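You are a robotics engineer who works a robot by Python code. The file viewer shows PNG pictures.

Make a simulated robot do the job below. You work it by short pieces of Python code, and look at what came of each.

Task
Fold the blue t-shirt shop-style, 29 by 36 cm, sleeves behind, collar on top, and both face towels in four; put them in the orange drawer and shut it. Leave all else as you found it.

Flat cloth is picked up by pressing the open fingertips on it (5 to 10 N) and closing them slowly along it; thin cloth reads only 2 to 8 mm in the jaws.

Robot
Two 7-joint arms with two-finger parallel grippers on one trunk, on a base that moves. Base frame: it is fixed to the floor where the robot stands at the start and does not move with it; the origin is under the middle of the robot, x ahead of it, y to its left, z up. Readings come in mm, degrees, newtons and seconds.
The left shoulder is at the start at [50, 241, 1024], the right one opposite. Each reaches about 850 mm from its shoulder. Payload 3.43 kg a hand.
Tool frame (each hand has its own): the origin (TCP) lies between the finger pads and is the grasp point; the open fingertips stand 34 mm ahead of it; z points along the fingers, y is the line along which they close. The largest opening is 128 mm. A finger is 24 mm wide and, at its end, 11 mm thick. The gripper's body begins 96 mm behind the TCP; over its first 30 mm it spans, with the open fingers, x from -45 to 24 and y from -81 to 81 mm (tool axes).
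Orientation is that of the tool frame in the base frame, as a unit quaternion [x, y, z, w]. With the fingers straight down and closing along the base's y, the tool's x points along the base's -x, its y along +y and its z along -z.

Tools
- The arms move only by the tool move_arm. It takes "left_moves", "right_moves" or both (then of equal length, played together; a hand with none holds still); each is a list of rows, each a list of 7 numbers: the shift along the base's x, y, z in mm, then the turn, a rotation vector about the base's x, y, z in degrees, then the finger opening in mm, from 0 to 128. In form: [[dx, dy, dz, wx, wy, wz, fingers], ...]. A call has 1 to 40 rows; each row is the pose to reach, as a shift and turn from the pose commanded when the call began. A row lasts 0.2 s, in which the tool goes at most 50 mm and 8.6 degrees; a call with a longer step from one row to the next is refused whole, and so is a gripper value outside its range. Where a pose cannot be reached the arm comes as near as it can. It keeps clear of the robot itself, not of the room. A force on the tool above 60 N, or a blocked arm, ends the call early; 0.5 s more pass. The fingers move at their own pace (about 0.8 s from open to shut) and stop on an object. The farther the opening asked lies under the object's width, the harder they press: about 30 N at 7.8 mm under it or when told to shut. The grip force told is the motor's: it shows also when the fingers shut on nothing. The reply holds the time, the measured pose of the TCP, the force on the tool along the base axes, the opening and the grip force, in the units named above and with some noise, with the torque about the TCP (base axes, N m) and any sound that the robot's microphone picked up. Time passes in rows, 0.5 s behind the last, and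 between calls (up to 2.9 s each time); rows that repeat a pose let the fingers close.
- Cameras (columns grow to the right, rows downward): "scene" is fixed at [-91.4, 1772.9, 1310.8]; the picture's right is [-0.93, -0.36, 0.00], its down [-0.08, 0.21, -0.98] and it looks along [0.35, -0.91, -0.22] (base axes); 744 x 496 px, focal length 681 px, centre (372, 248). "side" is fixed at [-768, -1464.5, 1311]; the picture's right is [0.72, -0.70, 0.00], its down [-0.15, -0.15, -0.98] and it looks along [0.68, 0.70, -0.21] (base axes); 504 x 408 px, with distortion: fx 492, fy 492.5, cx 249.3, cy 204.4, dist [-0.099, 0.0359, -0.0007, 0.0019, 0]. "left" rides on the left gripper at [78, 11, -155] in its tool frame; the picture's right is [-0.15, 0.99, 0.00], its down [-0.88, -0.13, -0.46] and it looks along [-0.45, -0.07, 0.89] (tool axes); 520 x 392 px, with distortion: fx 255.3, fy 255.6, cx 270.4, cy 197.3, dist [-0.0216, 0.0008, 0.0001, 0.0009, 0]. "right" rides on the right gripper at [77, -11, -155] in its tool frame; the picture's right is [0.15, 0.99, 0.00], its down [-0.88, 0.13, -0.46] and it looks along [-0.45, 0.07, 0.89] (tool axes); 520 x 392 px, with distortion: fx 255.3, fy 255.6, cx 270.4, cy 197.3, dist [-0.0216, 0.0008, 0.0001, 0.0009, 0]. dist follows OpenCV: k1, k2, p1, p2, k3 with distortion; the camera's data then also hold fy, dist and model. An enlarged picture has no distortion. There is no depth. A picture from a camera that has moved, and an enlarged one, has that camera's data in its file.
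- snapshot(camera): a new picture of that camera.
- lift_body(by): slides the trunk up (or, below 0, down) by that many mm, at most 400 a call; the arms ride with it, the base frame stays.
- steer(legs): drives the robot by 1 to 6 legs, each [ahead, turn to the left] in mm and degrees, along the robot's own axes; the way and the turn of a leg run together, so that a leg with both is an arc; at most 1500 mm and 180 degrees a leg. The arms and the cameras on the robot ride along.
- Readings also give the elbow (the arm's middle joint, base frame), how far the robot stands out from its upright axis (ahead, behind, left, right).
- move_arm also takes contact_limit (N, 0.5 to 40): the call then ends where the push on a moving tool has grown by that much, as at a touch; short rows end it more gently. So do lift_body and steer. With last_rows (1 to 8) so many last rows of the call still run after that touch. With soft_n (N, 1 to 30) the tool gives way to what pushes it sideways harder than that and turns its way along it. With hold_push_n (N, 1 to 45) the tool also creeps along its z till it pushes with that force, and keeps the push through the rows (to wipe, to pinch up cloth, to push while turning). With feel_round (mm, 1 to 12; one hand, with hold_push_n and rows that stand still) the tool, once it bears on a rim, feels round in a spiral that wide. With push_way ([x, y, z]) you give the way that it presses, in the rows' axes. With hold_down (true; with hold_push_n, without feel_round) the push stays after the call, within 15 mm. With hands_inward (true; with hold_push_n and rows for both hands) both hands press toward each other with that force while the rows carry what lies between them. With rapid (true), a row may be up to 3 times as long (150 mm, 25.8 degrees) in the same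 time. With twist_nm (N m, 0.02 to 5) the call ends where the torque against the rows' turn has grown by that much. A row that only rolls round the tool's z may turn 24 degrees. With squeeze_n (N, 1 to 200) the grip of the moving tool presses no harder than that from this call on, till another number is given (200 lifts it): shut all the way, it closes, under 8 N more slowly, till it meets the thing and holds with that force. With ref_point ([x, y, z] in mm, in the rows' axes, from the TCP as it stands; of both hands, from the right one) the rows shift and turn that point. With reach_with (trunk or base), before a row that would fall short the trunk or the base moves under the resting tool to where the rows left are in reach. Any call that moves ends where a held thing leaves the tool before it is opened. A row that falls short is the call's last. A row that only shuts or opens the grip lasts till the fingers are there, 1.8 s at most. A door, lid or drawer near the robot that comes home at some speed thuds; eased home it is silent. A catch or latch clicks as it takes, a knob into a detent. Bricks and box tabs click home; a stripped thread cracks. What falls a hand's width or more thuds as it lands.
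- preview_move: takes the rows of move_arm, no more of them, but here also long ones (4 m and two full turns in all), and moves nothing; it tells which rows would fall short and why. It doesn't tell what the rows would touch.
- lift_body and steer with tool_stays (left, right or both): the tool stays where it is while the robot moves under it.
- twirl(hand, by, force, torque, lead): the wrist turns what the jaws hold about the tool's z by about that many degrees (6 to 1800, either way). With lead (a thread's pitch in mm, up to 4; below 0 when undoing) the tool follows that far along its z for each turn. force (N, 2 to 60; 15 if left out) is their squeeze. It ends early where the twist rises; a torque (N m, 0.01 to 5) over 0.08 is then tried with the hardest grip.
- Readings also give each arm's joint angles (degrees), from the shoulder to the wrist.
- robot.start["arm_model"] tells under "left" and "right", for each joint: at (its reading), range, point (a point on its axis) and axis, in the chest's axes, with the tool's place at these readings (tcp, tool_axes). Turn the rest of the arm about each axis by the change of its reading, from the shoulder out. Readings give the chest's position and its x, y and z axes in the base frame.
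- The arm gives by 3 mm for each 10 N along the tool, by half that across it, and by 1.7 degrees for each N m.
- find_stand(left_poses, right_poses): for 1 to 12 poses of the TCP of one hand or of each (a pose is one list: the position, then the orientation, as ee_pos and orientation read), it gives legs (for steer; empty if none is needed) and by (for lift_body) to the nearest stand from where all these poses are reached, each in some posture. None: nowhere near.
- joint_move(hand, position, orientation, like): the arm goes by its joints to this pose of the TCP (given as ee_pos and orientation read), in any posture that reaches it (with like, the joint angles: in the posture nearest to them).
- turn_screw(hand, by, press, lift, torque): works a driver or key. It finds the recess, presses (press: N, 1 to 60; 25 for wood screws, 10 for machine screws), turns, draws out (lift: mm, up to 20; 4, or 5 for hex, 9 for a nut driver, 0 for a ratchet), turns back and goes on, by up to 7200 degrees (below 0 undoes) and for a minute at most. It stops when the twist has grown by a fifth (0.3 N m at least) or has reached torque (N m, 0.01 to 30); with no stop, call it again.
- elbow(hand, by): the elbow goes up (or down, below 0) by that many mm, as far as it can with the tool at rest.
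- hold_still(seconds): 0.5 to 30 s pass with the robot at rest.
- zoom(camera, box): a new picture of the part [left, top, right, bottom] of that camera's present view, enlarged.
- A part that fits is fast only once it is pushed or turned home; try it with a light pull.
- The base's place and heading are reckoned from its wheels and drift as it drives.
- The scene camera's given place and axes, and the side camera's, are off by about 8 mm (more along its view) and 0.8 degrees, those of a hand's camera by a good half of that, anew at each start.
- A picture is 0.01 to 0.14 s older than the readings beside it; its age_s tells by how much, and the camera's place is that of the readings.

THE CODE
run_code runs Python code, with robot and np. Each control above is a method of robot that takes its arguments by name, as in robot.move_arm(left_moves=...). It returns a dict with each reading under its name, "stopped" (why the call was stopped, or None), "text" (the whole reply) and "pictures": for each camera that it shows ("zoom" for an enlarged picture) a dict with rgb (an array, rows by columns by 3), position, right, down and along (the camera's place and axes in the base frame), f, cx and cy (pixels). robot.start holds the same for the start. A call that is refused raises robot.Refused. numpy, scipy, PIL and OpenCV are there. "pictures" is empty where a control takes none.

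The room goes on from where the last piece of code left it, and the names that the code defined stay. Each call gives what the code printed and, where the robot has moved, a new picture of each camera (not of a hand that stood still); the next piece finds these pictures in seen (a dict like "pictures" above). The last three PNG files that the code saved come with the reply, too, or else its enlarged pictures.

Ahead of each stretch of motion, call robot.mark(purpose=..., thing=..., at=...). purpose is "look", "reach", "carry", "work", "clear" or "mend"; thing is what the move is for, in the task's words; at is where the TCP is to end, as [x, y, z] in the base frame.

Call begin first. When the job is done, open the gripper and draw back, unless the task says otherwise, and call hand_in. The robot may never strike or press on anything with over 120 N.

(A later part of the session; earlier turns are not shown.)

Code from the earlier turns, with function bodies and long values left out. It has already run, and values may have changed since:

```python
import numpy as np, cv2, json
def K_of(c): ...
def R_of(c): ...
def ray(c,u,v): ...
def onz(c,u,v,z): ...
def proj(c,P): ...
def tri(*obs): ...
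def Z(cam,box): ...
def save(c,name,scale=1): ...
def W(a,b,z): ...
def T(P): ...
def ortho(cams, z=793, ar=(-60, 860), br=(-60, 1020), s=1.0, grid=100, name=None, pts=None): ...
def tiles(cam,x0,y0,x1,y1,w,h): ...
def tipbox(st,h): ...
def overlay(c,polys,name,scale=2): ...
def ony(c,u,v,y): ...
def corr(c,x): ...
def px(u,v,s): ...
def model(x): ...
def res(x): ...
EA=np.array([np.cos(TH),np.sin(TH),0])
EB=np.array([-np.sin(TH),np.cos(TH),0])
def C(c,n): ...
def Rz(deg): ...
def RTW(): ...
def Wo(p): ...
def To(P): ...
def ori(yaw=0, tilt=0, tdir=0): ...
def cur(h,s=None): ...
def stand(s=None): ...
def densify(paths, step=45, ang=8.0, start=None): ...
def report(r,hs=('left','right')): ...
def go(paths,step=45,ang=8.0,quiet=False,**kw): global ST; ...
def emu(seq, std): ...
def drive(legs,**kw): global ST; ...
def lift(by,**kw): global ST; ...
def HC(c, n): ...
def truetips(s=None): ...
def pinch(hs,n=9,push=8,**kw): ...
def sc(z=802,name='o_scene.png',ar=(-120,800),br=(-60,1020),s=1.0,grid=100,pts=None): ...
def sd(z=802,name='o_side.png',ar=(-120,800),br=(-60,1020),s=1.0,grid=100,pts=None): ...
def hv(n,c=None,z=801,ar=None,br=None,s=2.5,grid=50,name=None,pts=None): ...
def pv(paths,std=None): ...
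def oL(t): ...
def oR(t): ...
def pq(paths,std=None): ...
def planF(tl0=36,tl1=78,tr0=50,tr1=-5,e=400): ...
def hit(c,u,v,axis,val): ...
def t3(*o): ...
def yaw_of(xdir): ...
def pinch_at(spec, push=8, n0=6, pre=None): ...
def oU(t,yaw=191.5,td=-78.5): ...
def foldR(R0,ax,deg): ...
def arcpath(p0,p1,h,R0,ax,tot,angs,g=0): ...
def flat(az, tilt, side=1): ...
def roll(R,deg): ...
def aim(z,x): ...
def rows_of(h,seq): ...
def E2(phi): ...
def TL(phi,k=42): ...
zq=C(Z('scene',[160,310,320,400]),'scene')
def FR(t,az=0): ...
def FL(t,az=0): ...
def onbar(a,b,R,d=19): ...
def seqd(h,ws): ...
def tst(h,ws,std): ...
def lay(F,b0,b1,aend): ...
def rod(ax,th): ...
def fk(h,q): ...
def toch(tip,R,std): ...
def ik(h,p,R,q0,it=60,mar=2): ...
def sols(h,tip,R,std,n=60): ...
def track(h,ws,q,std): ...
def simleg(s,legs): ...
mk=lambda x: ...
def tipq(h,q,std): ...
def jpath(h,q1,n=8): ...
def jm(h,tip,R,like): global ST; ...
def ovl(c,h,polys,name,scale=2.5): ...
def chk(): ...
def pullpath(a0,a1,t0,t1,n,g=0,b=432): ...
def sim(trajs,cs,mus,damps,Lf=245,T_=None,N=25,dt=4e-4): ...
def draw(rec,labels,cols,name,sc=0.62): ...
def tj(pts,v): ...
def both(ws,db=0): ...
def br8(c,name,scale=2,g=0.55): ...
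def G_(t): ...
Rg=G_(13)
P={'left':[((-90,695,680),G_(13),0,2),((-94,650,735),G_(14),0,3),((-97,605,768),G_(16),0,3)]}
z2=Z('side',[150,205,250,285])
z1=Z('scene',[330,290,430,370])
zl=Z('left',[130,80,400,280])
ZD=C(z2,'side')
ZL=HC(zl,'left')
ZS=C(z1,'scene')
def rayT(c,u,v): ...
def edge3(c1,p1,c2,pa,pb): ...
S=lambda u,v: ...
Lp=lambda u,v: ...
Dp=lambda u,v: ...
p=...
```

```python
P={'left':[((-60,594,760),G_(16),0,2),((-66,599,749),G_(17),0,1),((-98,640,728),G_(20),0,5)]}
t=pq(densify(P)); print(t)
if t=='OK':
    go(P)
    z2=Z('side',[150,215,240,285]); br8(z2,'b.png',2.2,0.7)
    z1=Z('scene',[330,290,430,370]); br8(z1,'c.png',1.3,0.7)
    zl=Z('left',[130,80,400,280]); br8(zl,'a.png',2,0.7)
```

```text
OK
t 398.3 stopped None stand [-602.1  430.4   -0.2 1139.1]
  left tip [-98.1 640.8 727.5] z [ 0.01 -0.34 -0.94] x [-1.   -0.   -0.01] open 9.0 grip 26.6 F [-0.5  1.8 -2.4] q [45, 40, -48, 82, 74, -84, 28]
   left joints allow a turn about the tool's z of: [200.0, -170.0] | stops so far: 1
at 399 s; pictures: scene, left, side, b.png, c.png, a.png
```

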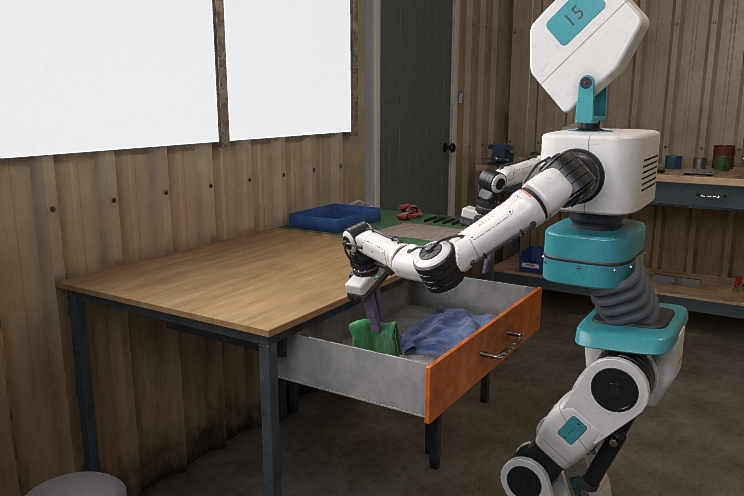

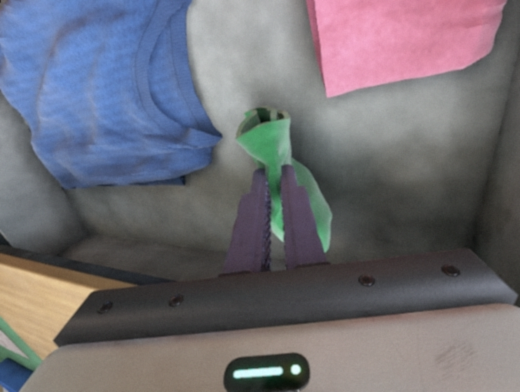

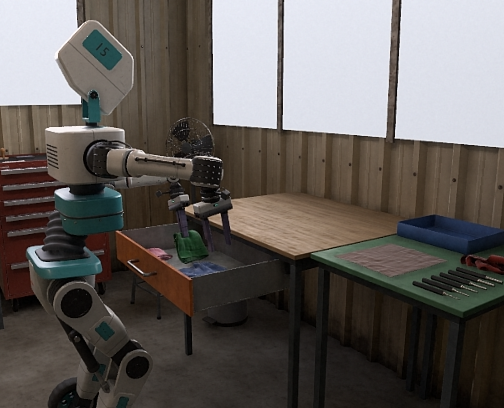

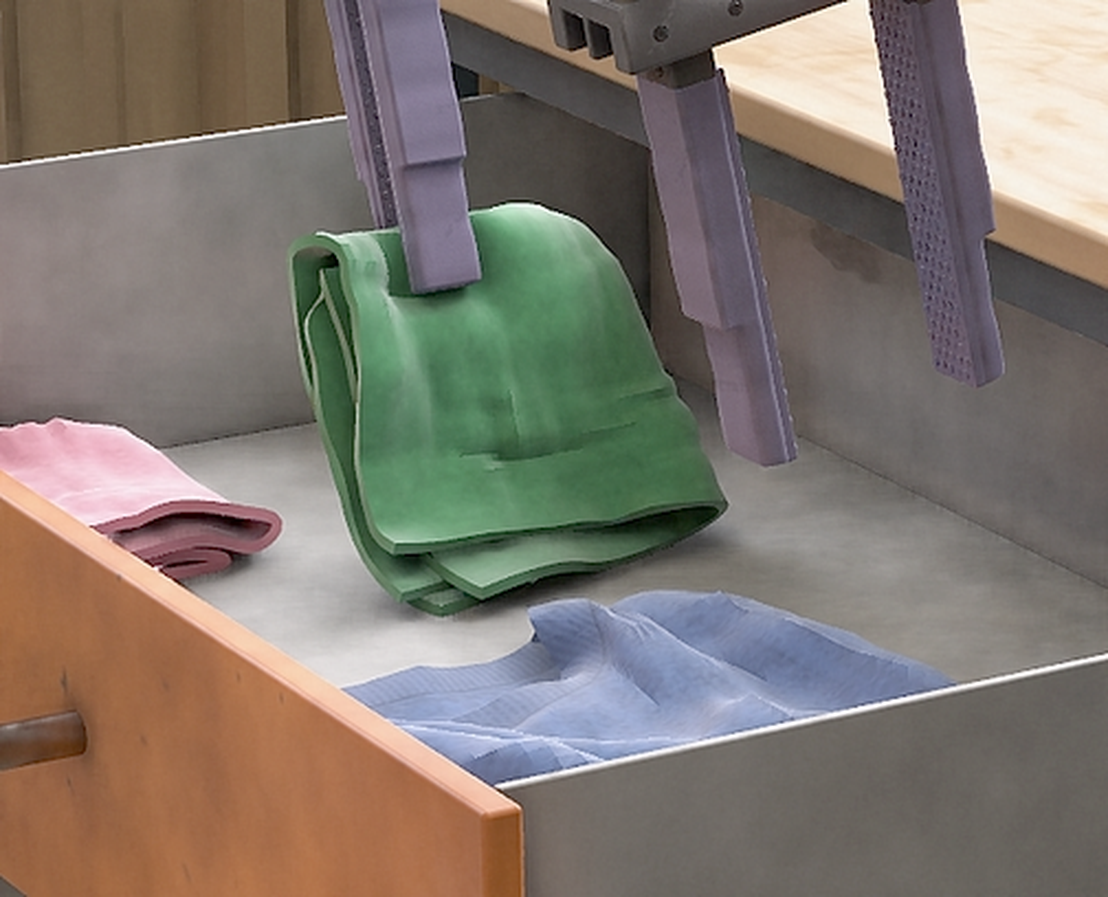

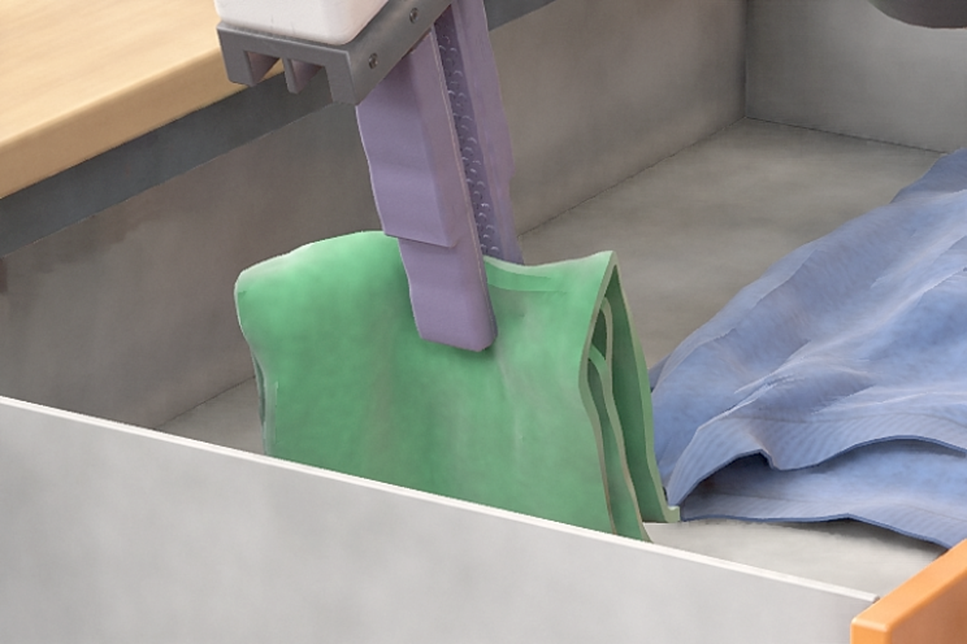

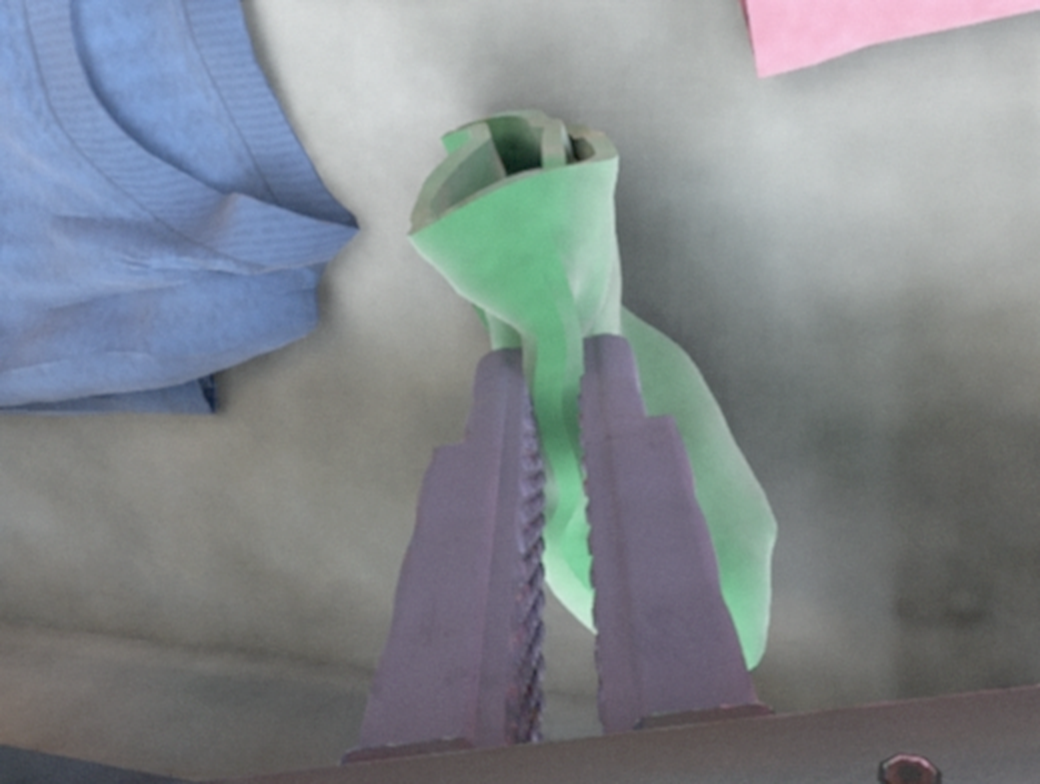

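```python
P={'left':[((-96,705,690),G_(18),0,4),((-94,745,658),G_(14),0,3),((-94,753,646),G_(12),0,1)]}
t=pq(densify(P)); print(t)
if t=='OK':
    go(P)
    z2=Z('side',[150,228,220,272]); br8(z2,'b.png',2.2,0.6)
    zl=Z('left',[130,80,400,280]); br8(zl,'a.png',2,0.7)
```

```text
OK
t 400.6 stopped None stand [-602.   430.3   -0.2 1139.1]
  left tip [-93.3 752.4 646.7] z [-0.   -0.2  -0.98] x [-1.  0.  0.] open 9.0 grip 25.7 F [-0.3  2.2 -3.2] q [43, 41, -50, 66, 69, -78, 13]
   left joints allow a turn about the tool's z of: [180.0, -220.0] | stops so far: 1
at 401 s; pictures: scene, left, side, b.png, a.png
```

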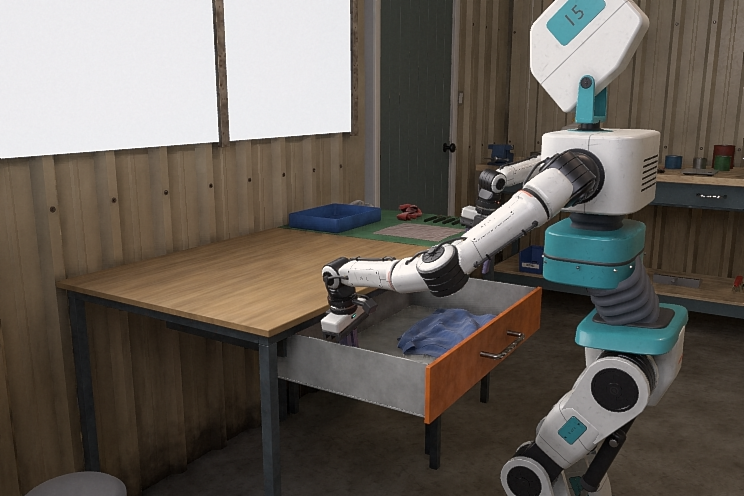

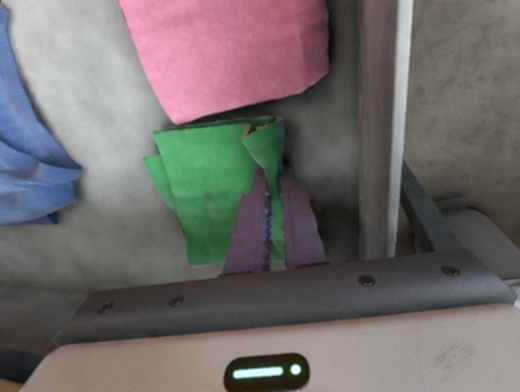

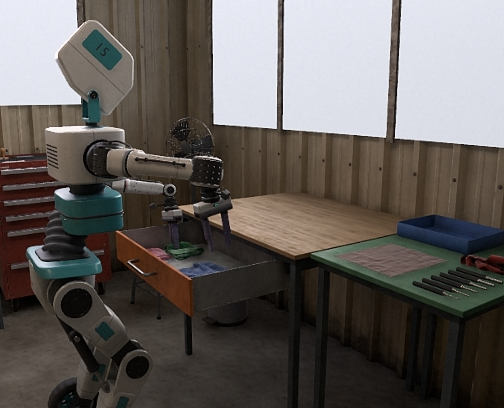

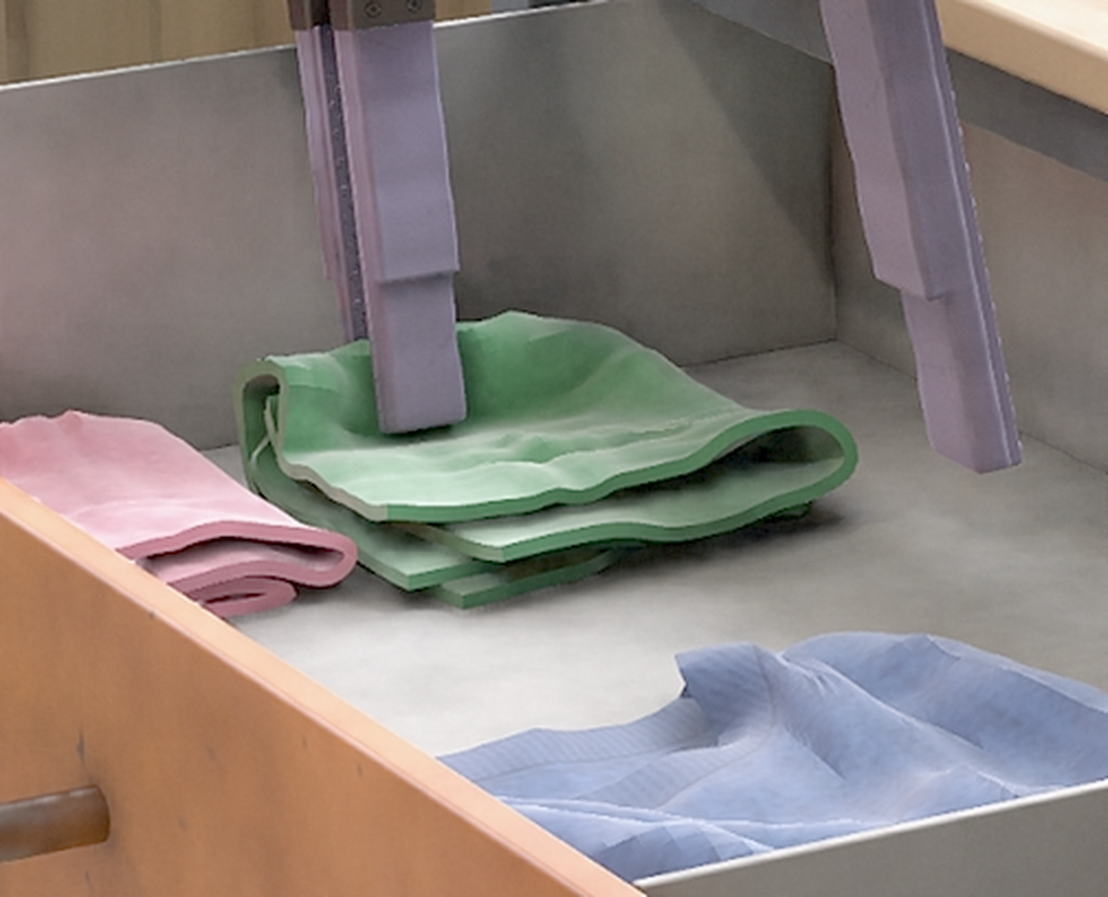

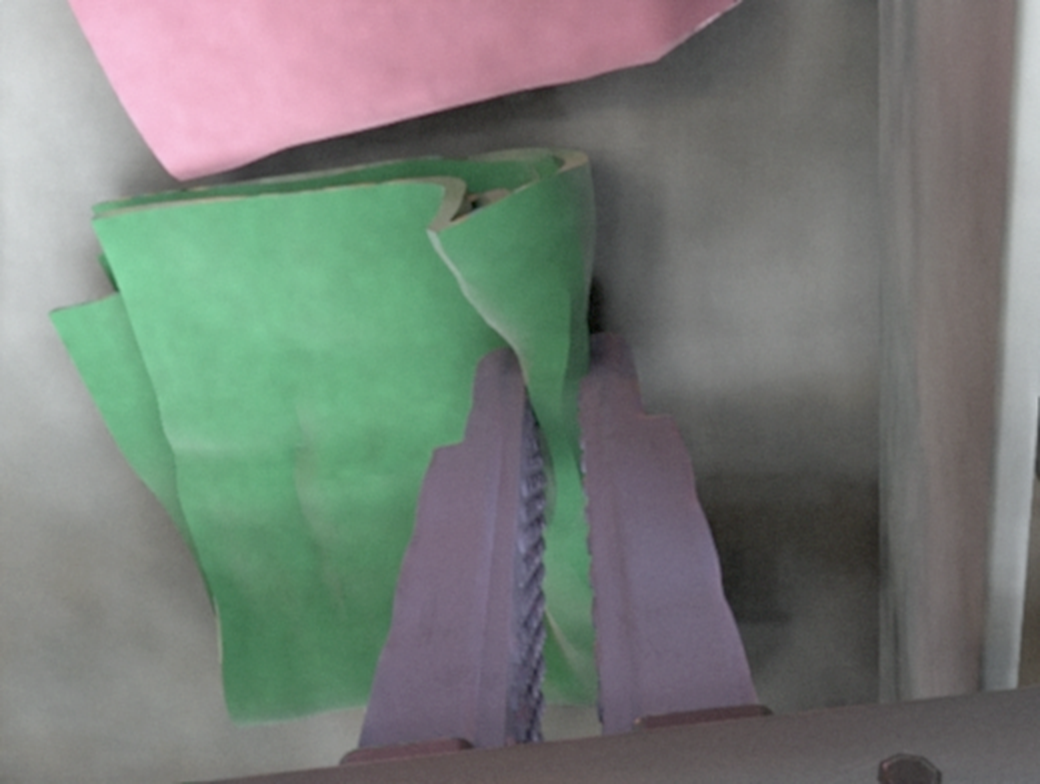

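```python
P={'left':[((-93,764,648),G_(3),34,4),((-93,773,664),G_(-3),34,3),((-95,770,700),G_(-3),34,2),((-150,735,770),ori(0,8,0),70,2)]}
t=pq(densify(P)); print(t)
if t=='OK':
    robot.mark(purpose='clear',thing='green face towel',at=Wo([-155,735,804]).tolist())
    go(P)
    z2=Z('side',[150,228,220,272]); br8(z2,'b.png',2.2,0.6)
    zl=Z('left',[130,40,400,260]); br8(zl,'a.png',2,0.7)
    cl=hv('left',z=648,ar=(-340,40),br=(560,860),s=2.4,grid=25)
```

```text
OK
t 403.7 stopped None stand [-602.   430.3   -0.2 1138. ]
  left tip [-150.7  735.1  769.5] z [ 0.13  0.   -0.99] x [-0.99 -0.01 -0.13] open 70.2 grip 0.0 F [ 0.   3.8 -2.2] q [43, 56, -50, 109, 62, -91, 43]
   left joints allow a turn about the tool's z of: [220.0, -150.0] | stops so far: 1
at 404 s; pictures: scene, left, side, b.png, a.png, left.png
```

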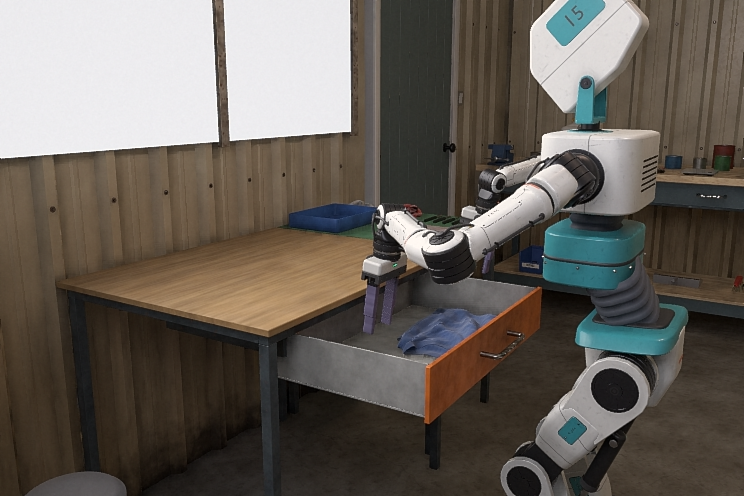

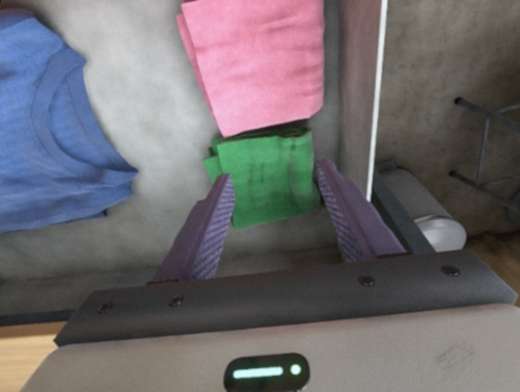

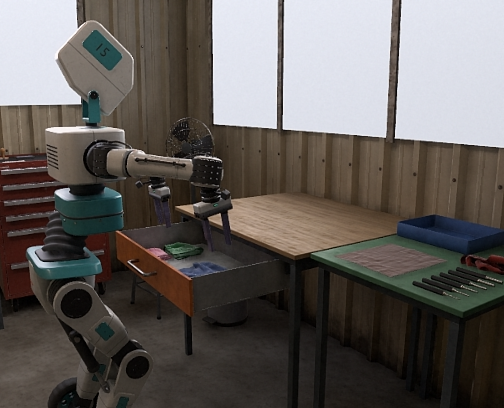

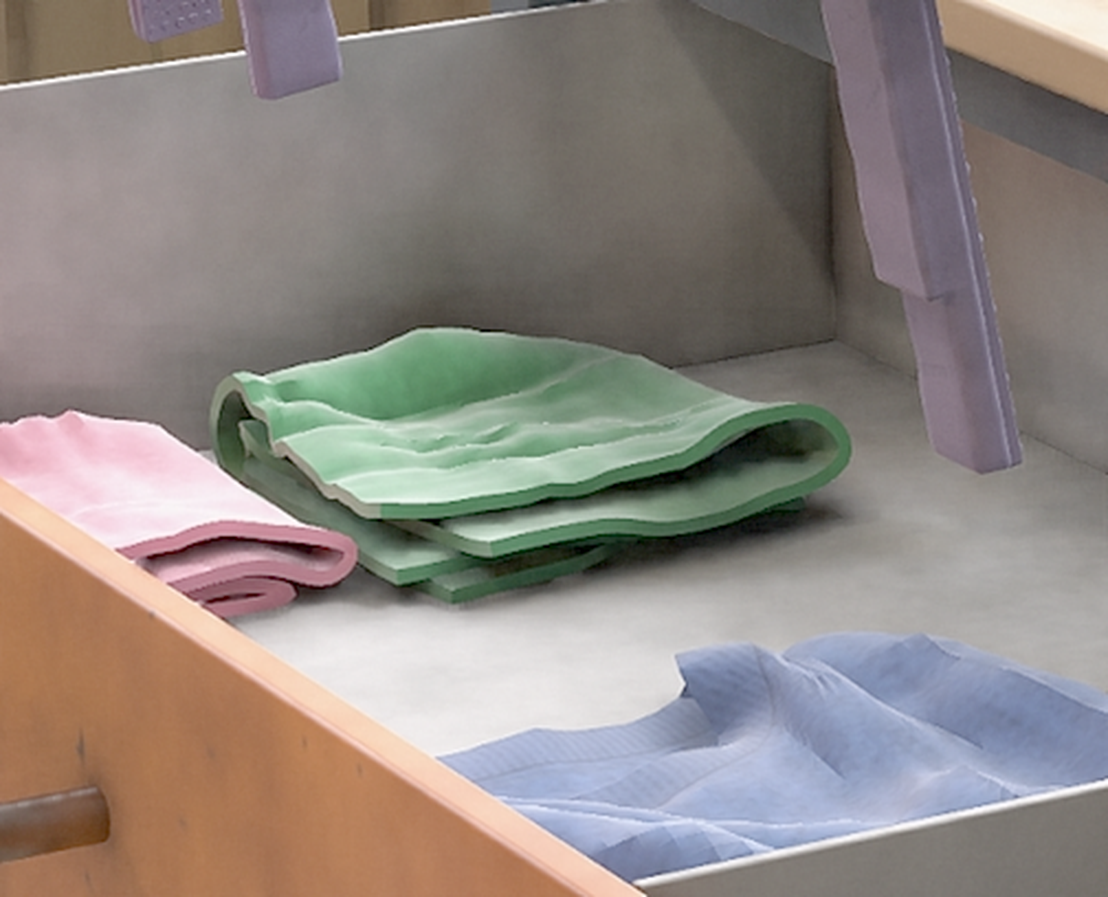

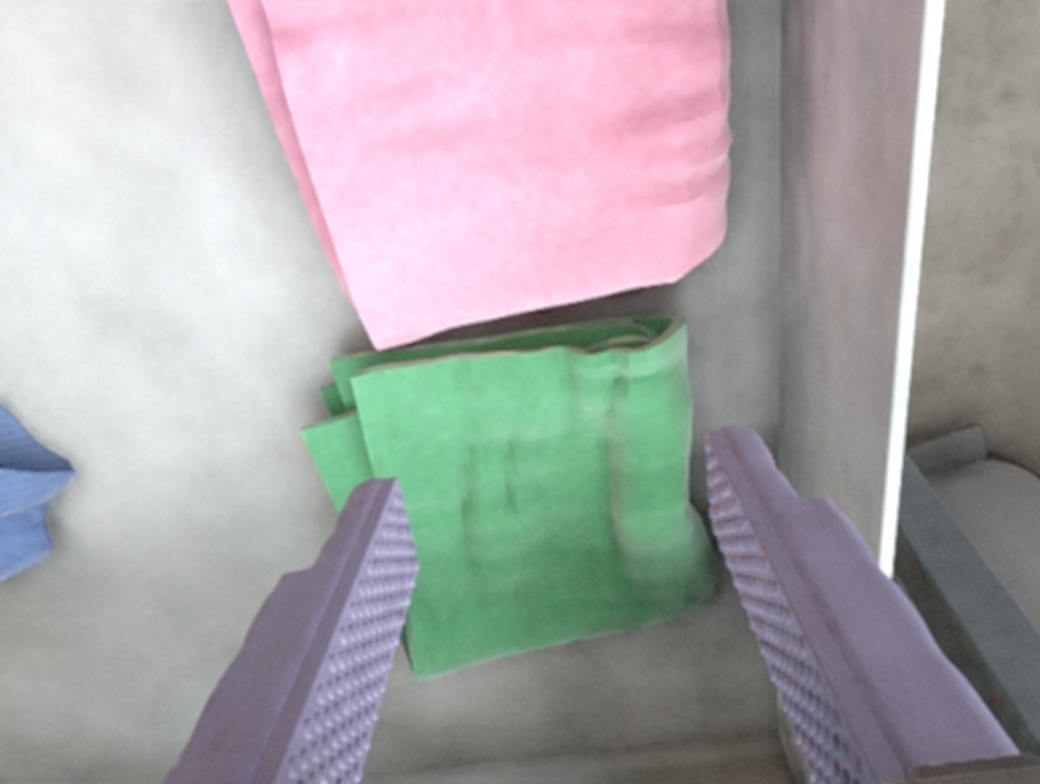

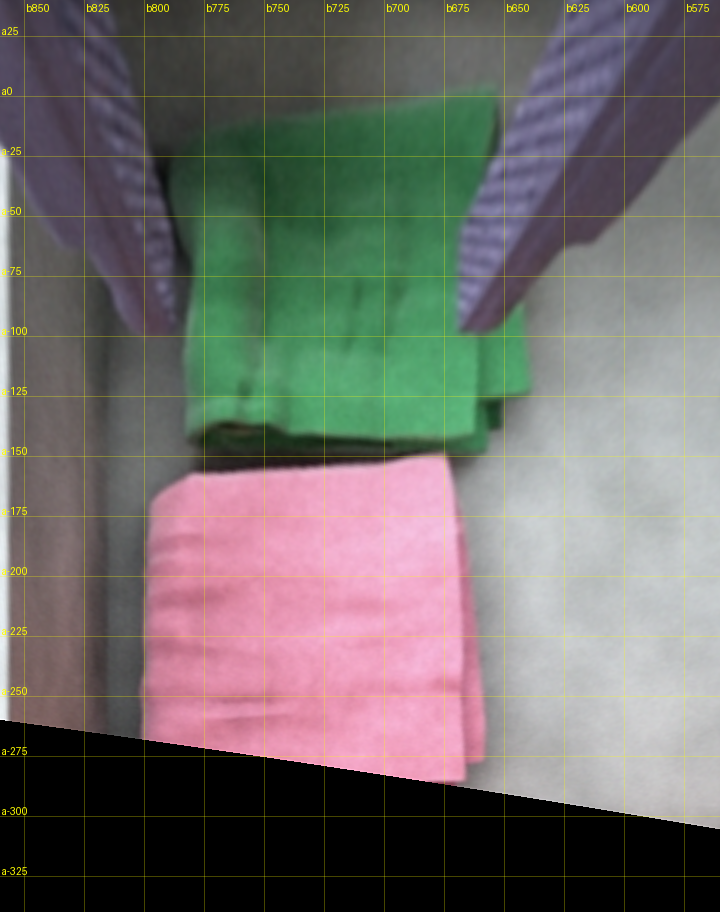

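```python
ZD=C(z2,'side'); ZL=HC(zl,'left'); Dp=lambda u,v:px(u,v,2.2)
for nm,a_,b_ in [('top corner',(382,510),(352,377)),('2nd corner',(492,548),(302,430)),('3rd corner',(398,577),(332,359)),('4th corner',(455,595),(320,389)),('loop top',(800,405),(417,675)),('crease near top',(240,373),(660,343))]:
    print(nm,t3((ZD,*Dp(*a_)),(ZL,*px(*b_,2))))
print('roll peak',[hit(ZD,*Dp(440,328),1,b) for b in (765,772,780)]); print('bottom loop',hit(ZD,*Dp(803,508),2,630))
print('pink peak',[hit(ZD,*Dp(72,411),1,b) for b in (780,790)],'pink loops',hit(ZD,*Dp(357,555),1,675),hit(ZD,*Dp(296,595),1,672))
```

```text
top corner (array([-143.3,  665.1,  653.1]), [1.0, 1.0])
2nd corner (array([-122.4,  638.9,  645.1]), [0.9, 0.9])
3rd corner (array([-144.2,  655. ,  636. ]), [0.6, 0.6])
4th corner (array([-131.3,  645.7,  630.9]), [0.5, 0.5])
loop top (array([-13.1, 659.7, 663.8]), [1.6, 1.6])
crease near top (array([-141.4,  771.5,  665.4]), [1.7, 1.7])
roll peak [array([-78.3, 765. , 671.1]), array([-75.1, 772. , 668.8]), array([-71.4, 780. , 666.3])]
bottom loop [-11.7 664.4 630. ]
pink peak [array([-188.6,  780. ,  660.4]), array([-184.6,  790. ,  657.2])] pink loops [-148.   675.   637.5] [-168.3  672.   630.3]
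at 404 s; pictures: none, as the robot has not moved
```

```python
P={'right':[((-290,330,810),FR(6),45),((-380,425,775),FR(3),32),((-388,432,725),FR(2),30)],
   'left':[((-190,750,830),ori(10,5,0),70),((-235,775,880),ori(20,0,0),70),((-250,785,895),ori(25,0,0),70)]}
full={'right':P['right']+[(onbar(-388,432,FR(2)),FR(2),30),(onbar(-246,432,FR(14)),FR(14),0),(onbar(-30,432,FR(50)),FR(50),0)],'left':P['left']+[P['left'][-1]]*3}
t=pq(densify(P)); print(t,pq(densify(full)))
if t=='OK':
    robot.mark(purpose='reach',thing='handle of the orange drawer',at=Wo([-388,432,700]).tolist())
    go(P)
    cr=robot.snapshot(camera='right')['pictures']['right']
    GE2=[[(-344,383,685),(-387,383,685),(-387,565,685),(-344,565,685)],[(-344,109,746),(-344,839,746)],[(-331,109,746),(-331,839,746)]]
    cR5=ovl(cr,'right',GE2,'b.png',2)
    z1=Z('scene',[385,280,565,400]); save(z1,'c.png',1.5)
```

```text
OK OK
t 406.6 stopped None stand [-602.1  430.4   -0.2 1139.3]
  right tip [-388.   432.   725.9] z [ 0.03  0.   -1.  ] x [-0. -1. -0.] open 31.5 grip 0.0 F [-0.1  0.2  1. ] q [70, 9, -107, 124, 61, -86, 29]
  left tip [-250.  785.  895.] z [ 0.01  0.   -1.  ] x [-0.91 -0.42 -0.01] open 70.2 grip 0.0 F [ 0.9  3.2 -3.3] q [46, 74, -36, 123, 87, -106, 68]
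   left joints allow a turn about the tool's z of: [240.0, -100.0] | right joints allow a turn about the tool's z of: [50.0, -210.0] | stops so far: 1
at 407 s; pictures: scene, right, left, side, b.png, c.png
```

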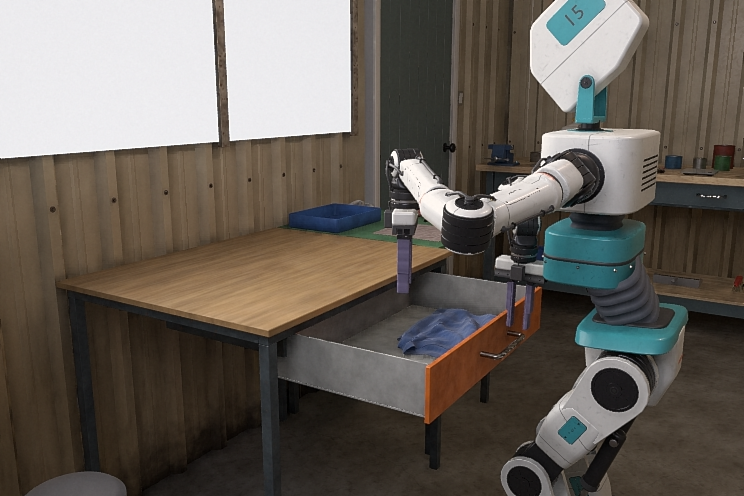

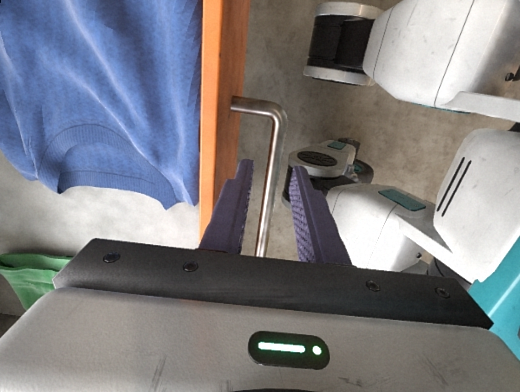

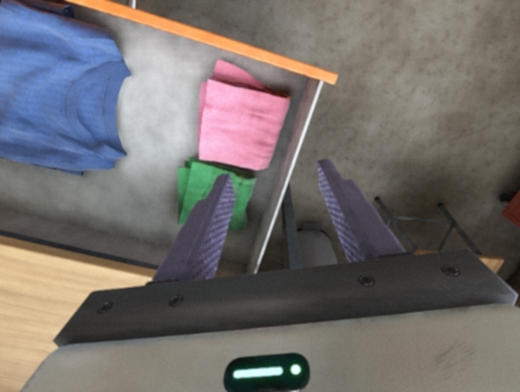

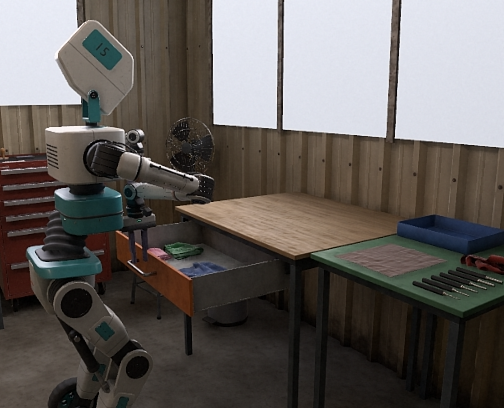

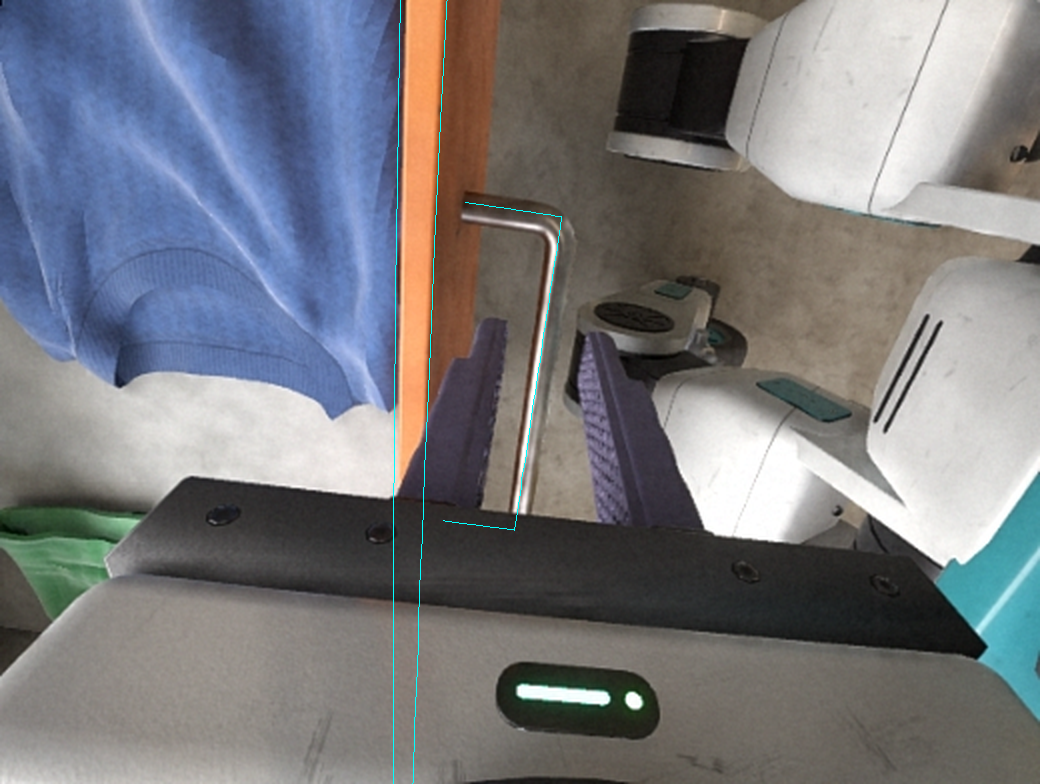

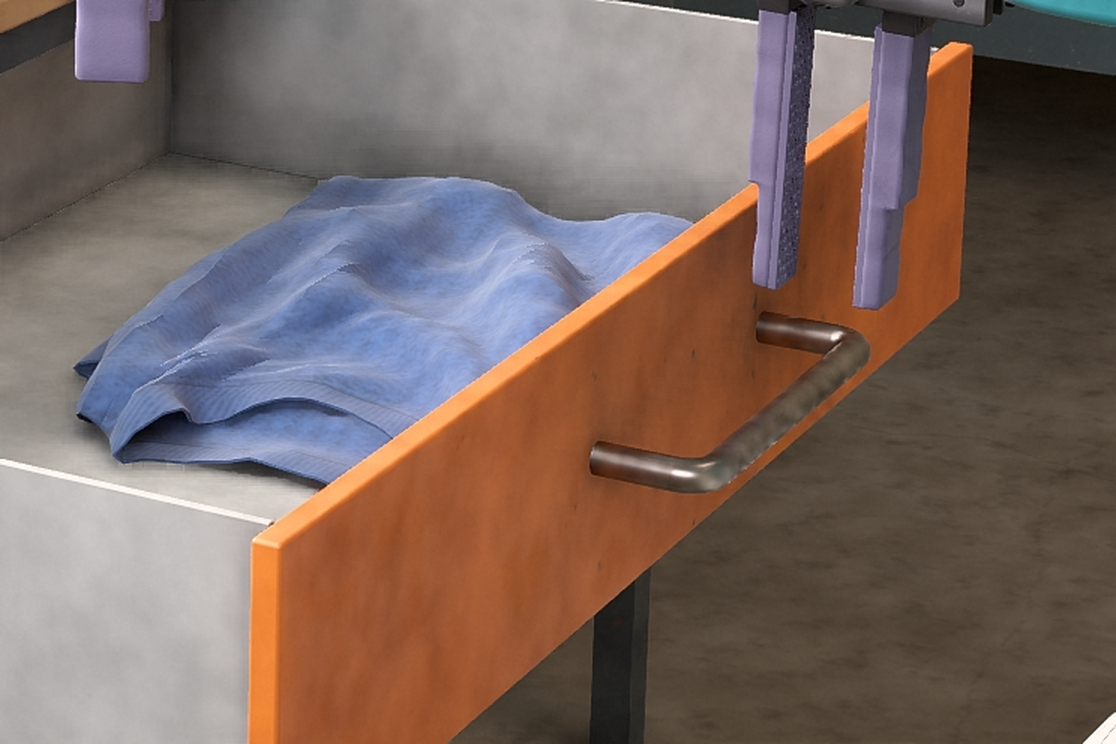

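```python
zl=Z('left',[165,45,320,190]); br8(zl,'a.png',2,0.8)
cl=robot.snapshot(camera='left')['pictures']['left']
ortho(HC(cl,'left'),z=640,ar=(-350,40),br=(200,840),s=2,grid=50,name='b.png')
ortho(HC(zl,'left'),z=640,ar=(-340,-130),br=(620,830),s=4,grid=20,name='c.png')
```

```text
at 407 s; pictures: a.png, b.png, c.png
```

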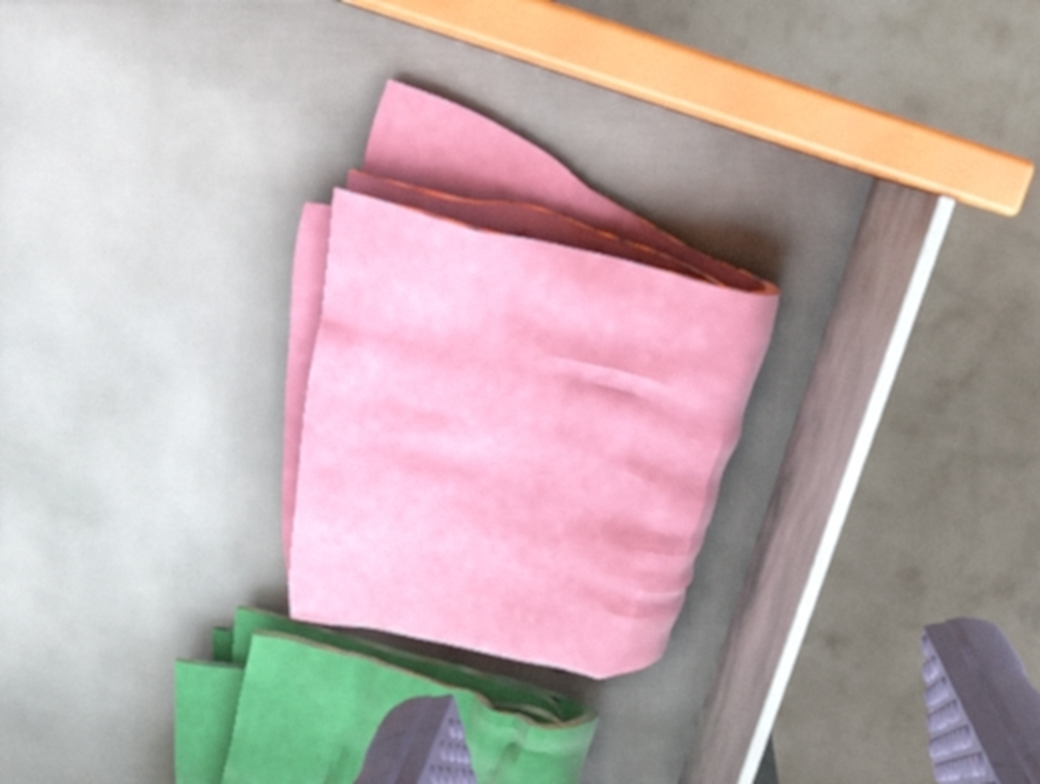

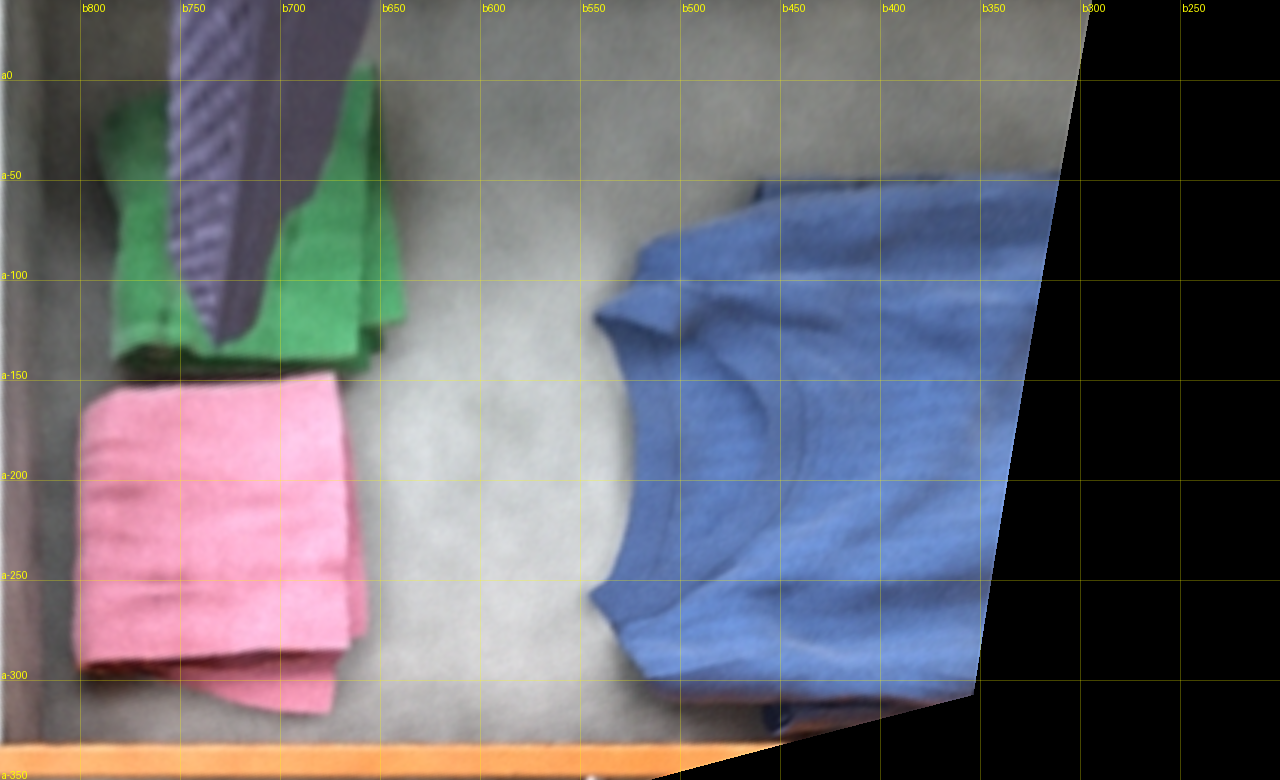

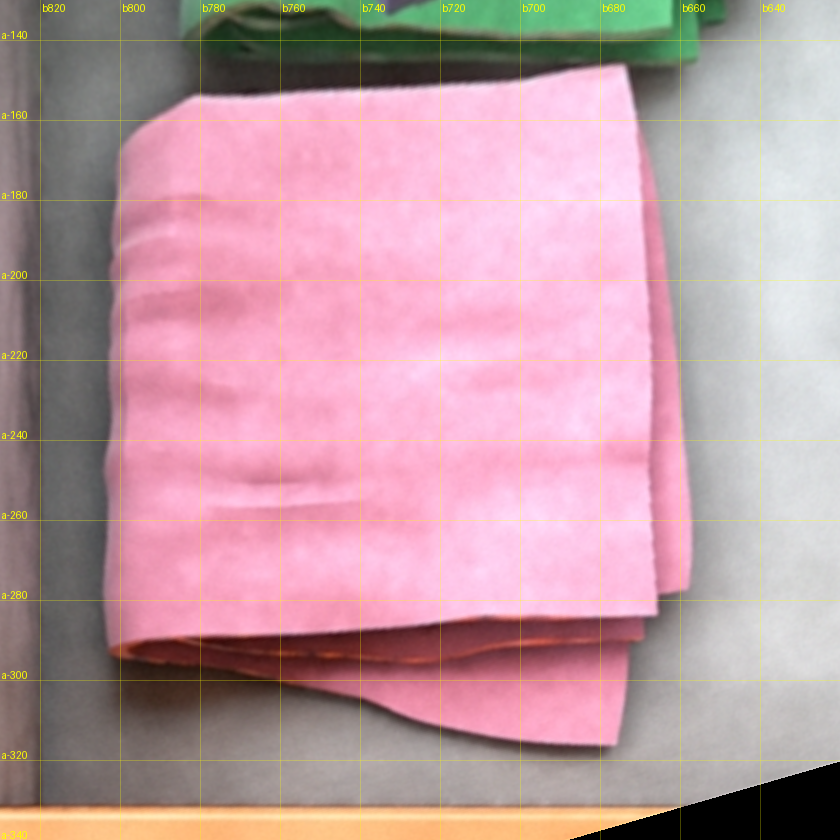

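```python
G=onbar(-387,432,FR(2))
go({'right':[(G,FR(2),30,3),(G,FR(2),0,1)]},squeeze_n=30)
robot.mark(purpose='work',thing='orange drawer (shut)',at=Wo([-47,432,695]).tolist())
ss=np.array([0.015,0.05,0.10]+list(np.linspace(0.16,0.90,14))+[0.945,0.98,1.0])
path=[]
for s_ in ss:
    a_=-387+s_*(387-56); t_=2+(46-2)*np.clip((s_-0.1)/0.9,0,1)**1.15
    path.append((onbar(a_,432,FR(t_)),FR(t_),0))
print(pq({'right':path}))
go({'right':path},soft_n=12)
p,R,g=cur('right'); print('bar',p-R[:,2]*19)
z1=Z('scene',[260,260,460,400]); save(z1,'c.png',1.4)
```

```text
t 408.3 stopped None stand [-602.1  430.4   -0.2 1139.2]
  right tip [-387.8  431.7  665.2] z [ 0.03 -0.01 -1.  ] x [ 0.   -1.    0.01] open 13.8 grip 30.2 F [-4.   1.4 -0.3] q [64, 9, -113, 117, 53, -81, 26]
   right joints allow a turn about the tool's z of: [190.0, -200.0] | stops so far: 1
OK
t 412.7 stopped None stand [-602.1  430.4   -0.2 1139.3]
  right tip [-51.9 431.6 670.1] z [ 0.7   0.01 -0.71] x [ 0.01 -1.   -0.  ] open 13.8 grip 30.2 F [-19.6  -4.5   1.6] q [67, 7, -115, 83, 18, -68, 19]
   right joints allow a turn about the tool's z of: [210.0, -220.0] | stops so far: 1
bar [-65.26 431.53 683.55]
at 413 s; pictures: scene, right, side, c.png
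```

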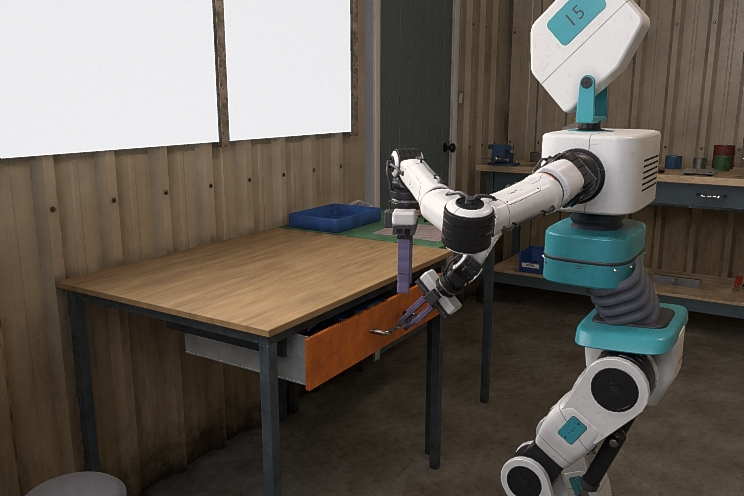

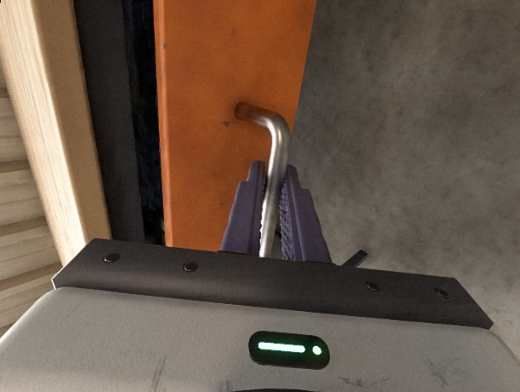

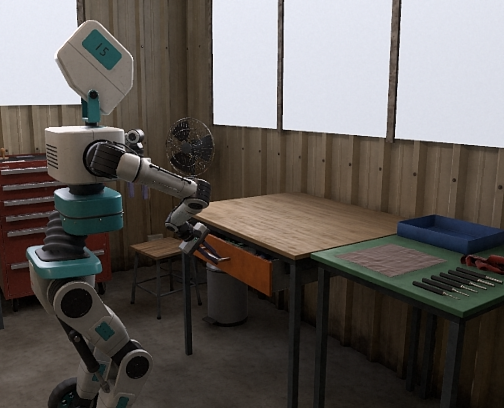

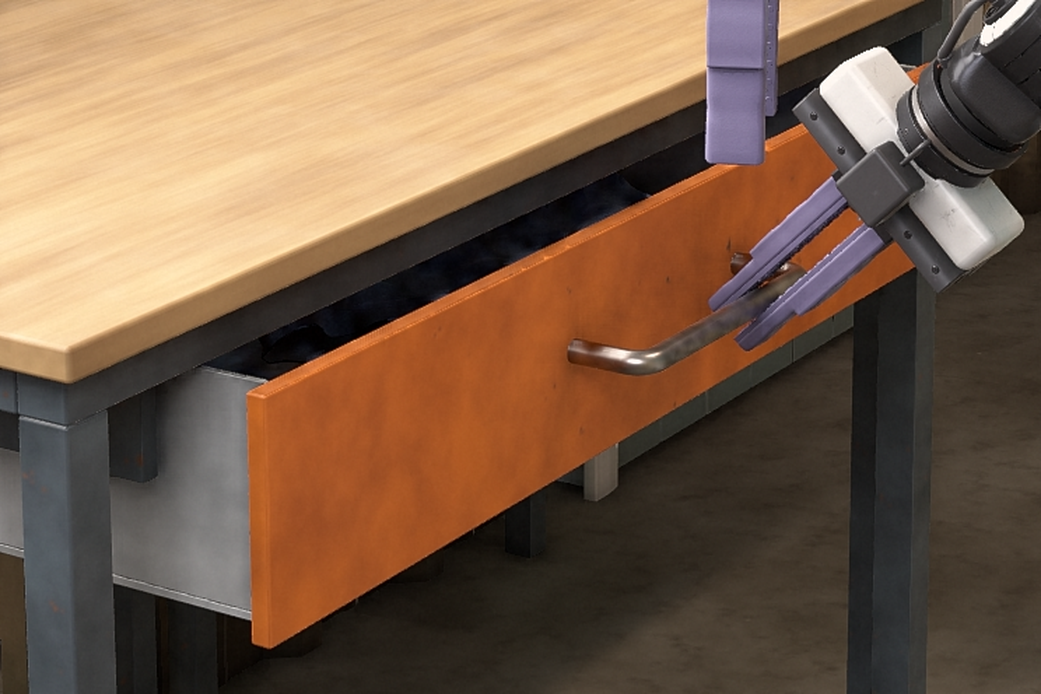

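```python
p,R,g=cur('right')
go({'right':[(p+[38,0,0.5],R,0,10)]},contact_limit=10,soft_n=12)
p,R,g=cur('right'); print('bar',p-R[:,2]*19)
z1=Z('scene',[160,310,320,400]); save(z1,'c.png',1.3); save(zq,'b.png',1.3)
```

```text
t 415.4 stopped stopped in row 10 (right hand): the force on the tool changed by as much as was asked; the commanded pose now lies on the row's line, as far along as the tool got stand [-601.7  430.4   -0.2 1139.3]
  right tip [-19.1 431.7 670. ] z [ 0.7   0.01 -0.71] x [ 0.01 -1.   -0.  ] open 13.8 grip 30.2 F [-4.  -2.8  2.8] q [67, 6, -113, 76, 21, -63, 14]
   right joints allow a turn about the tool's z of: [210.0, -210.0] | heard: thud | stops so far: 1 | stopped in row 10 (right hand): the force on the tool changed by as much as was asked; the commanded pose now lies on the row's line, as far along as the tool got
bar [-32.49 431.58 683.45]
at 415 s; pictures: scene, right, side, c.png, b.png
```

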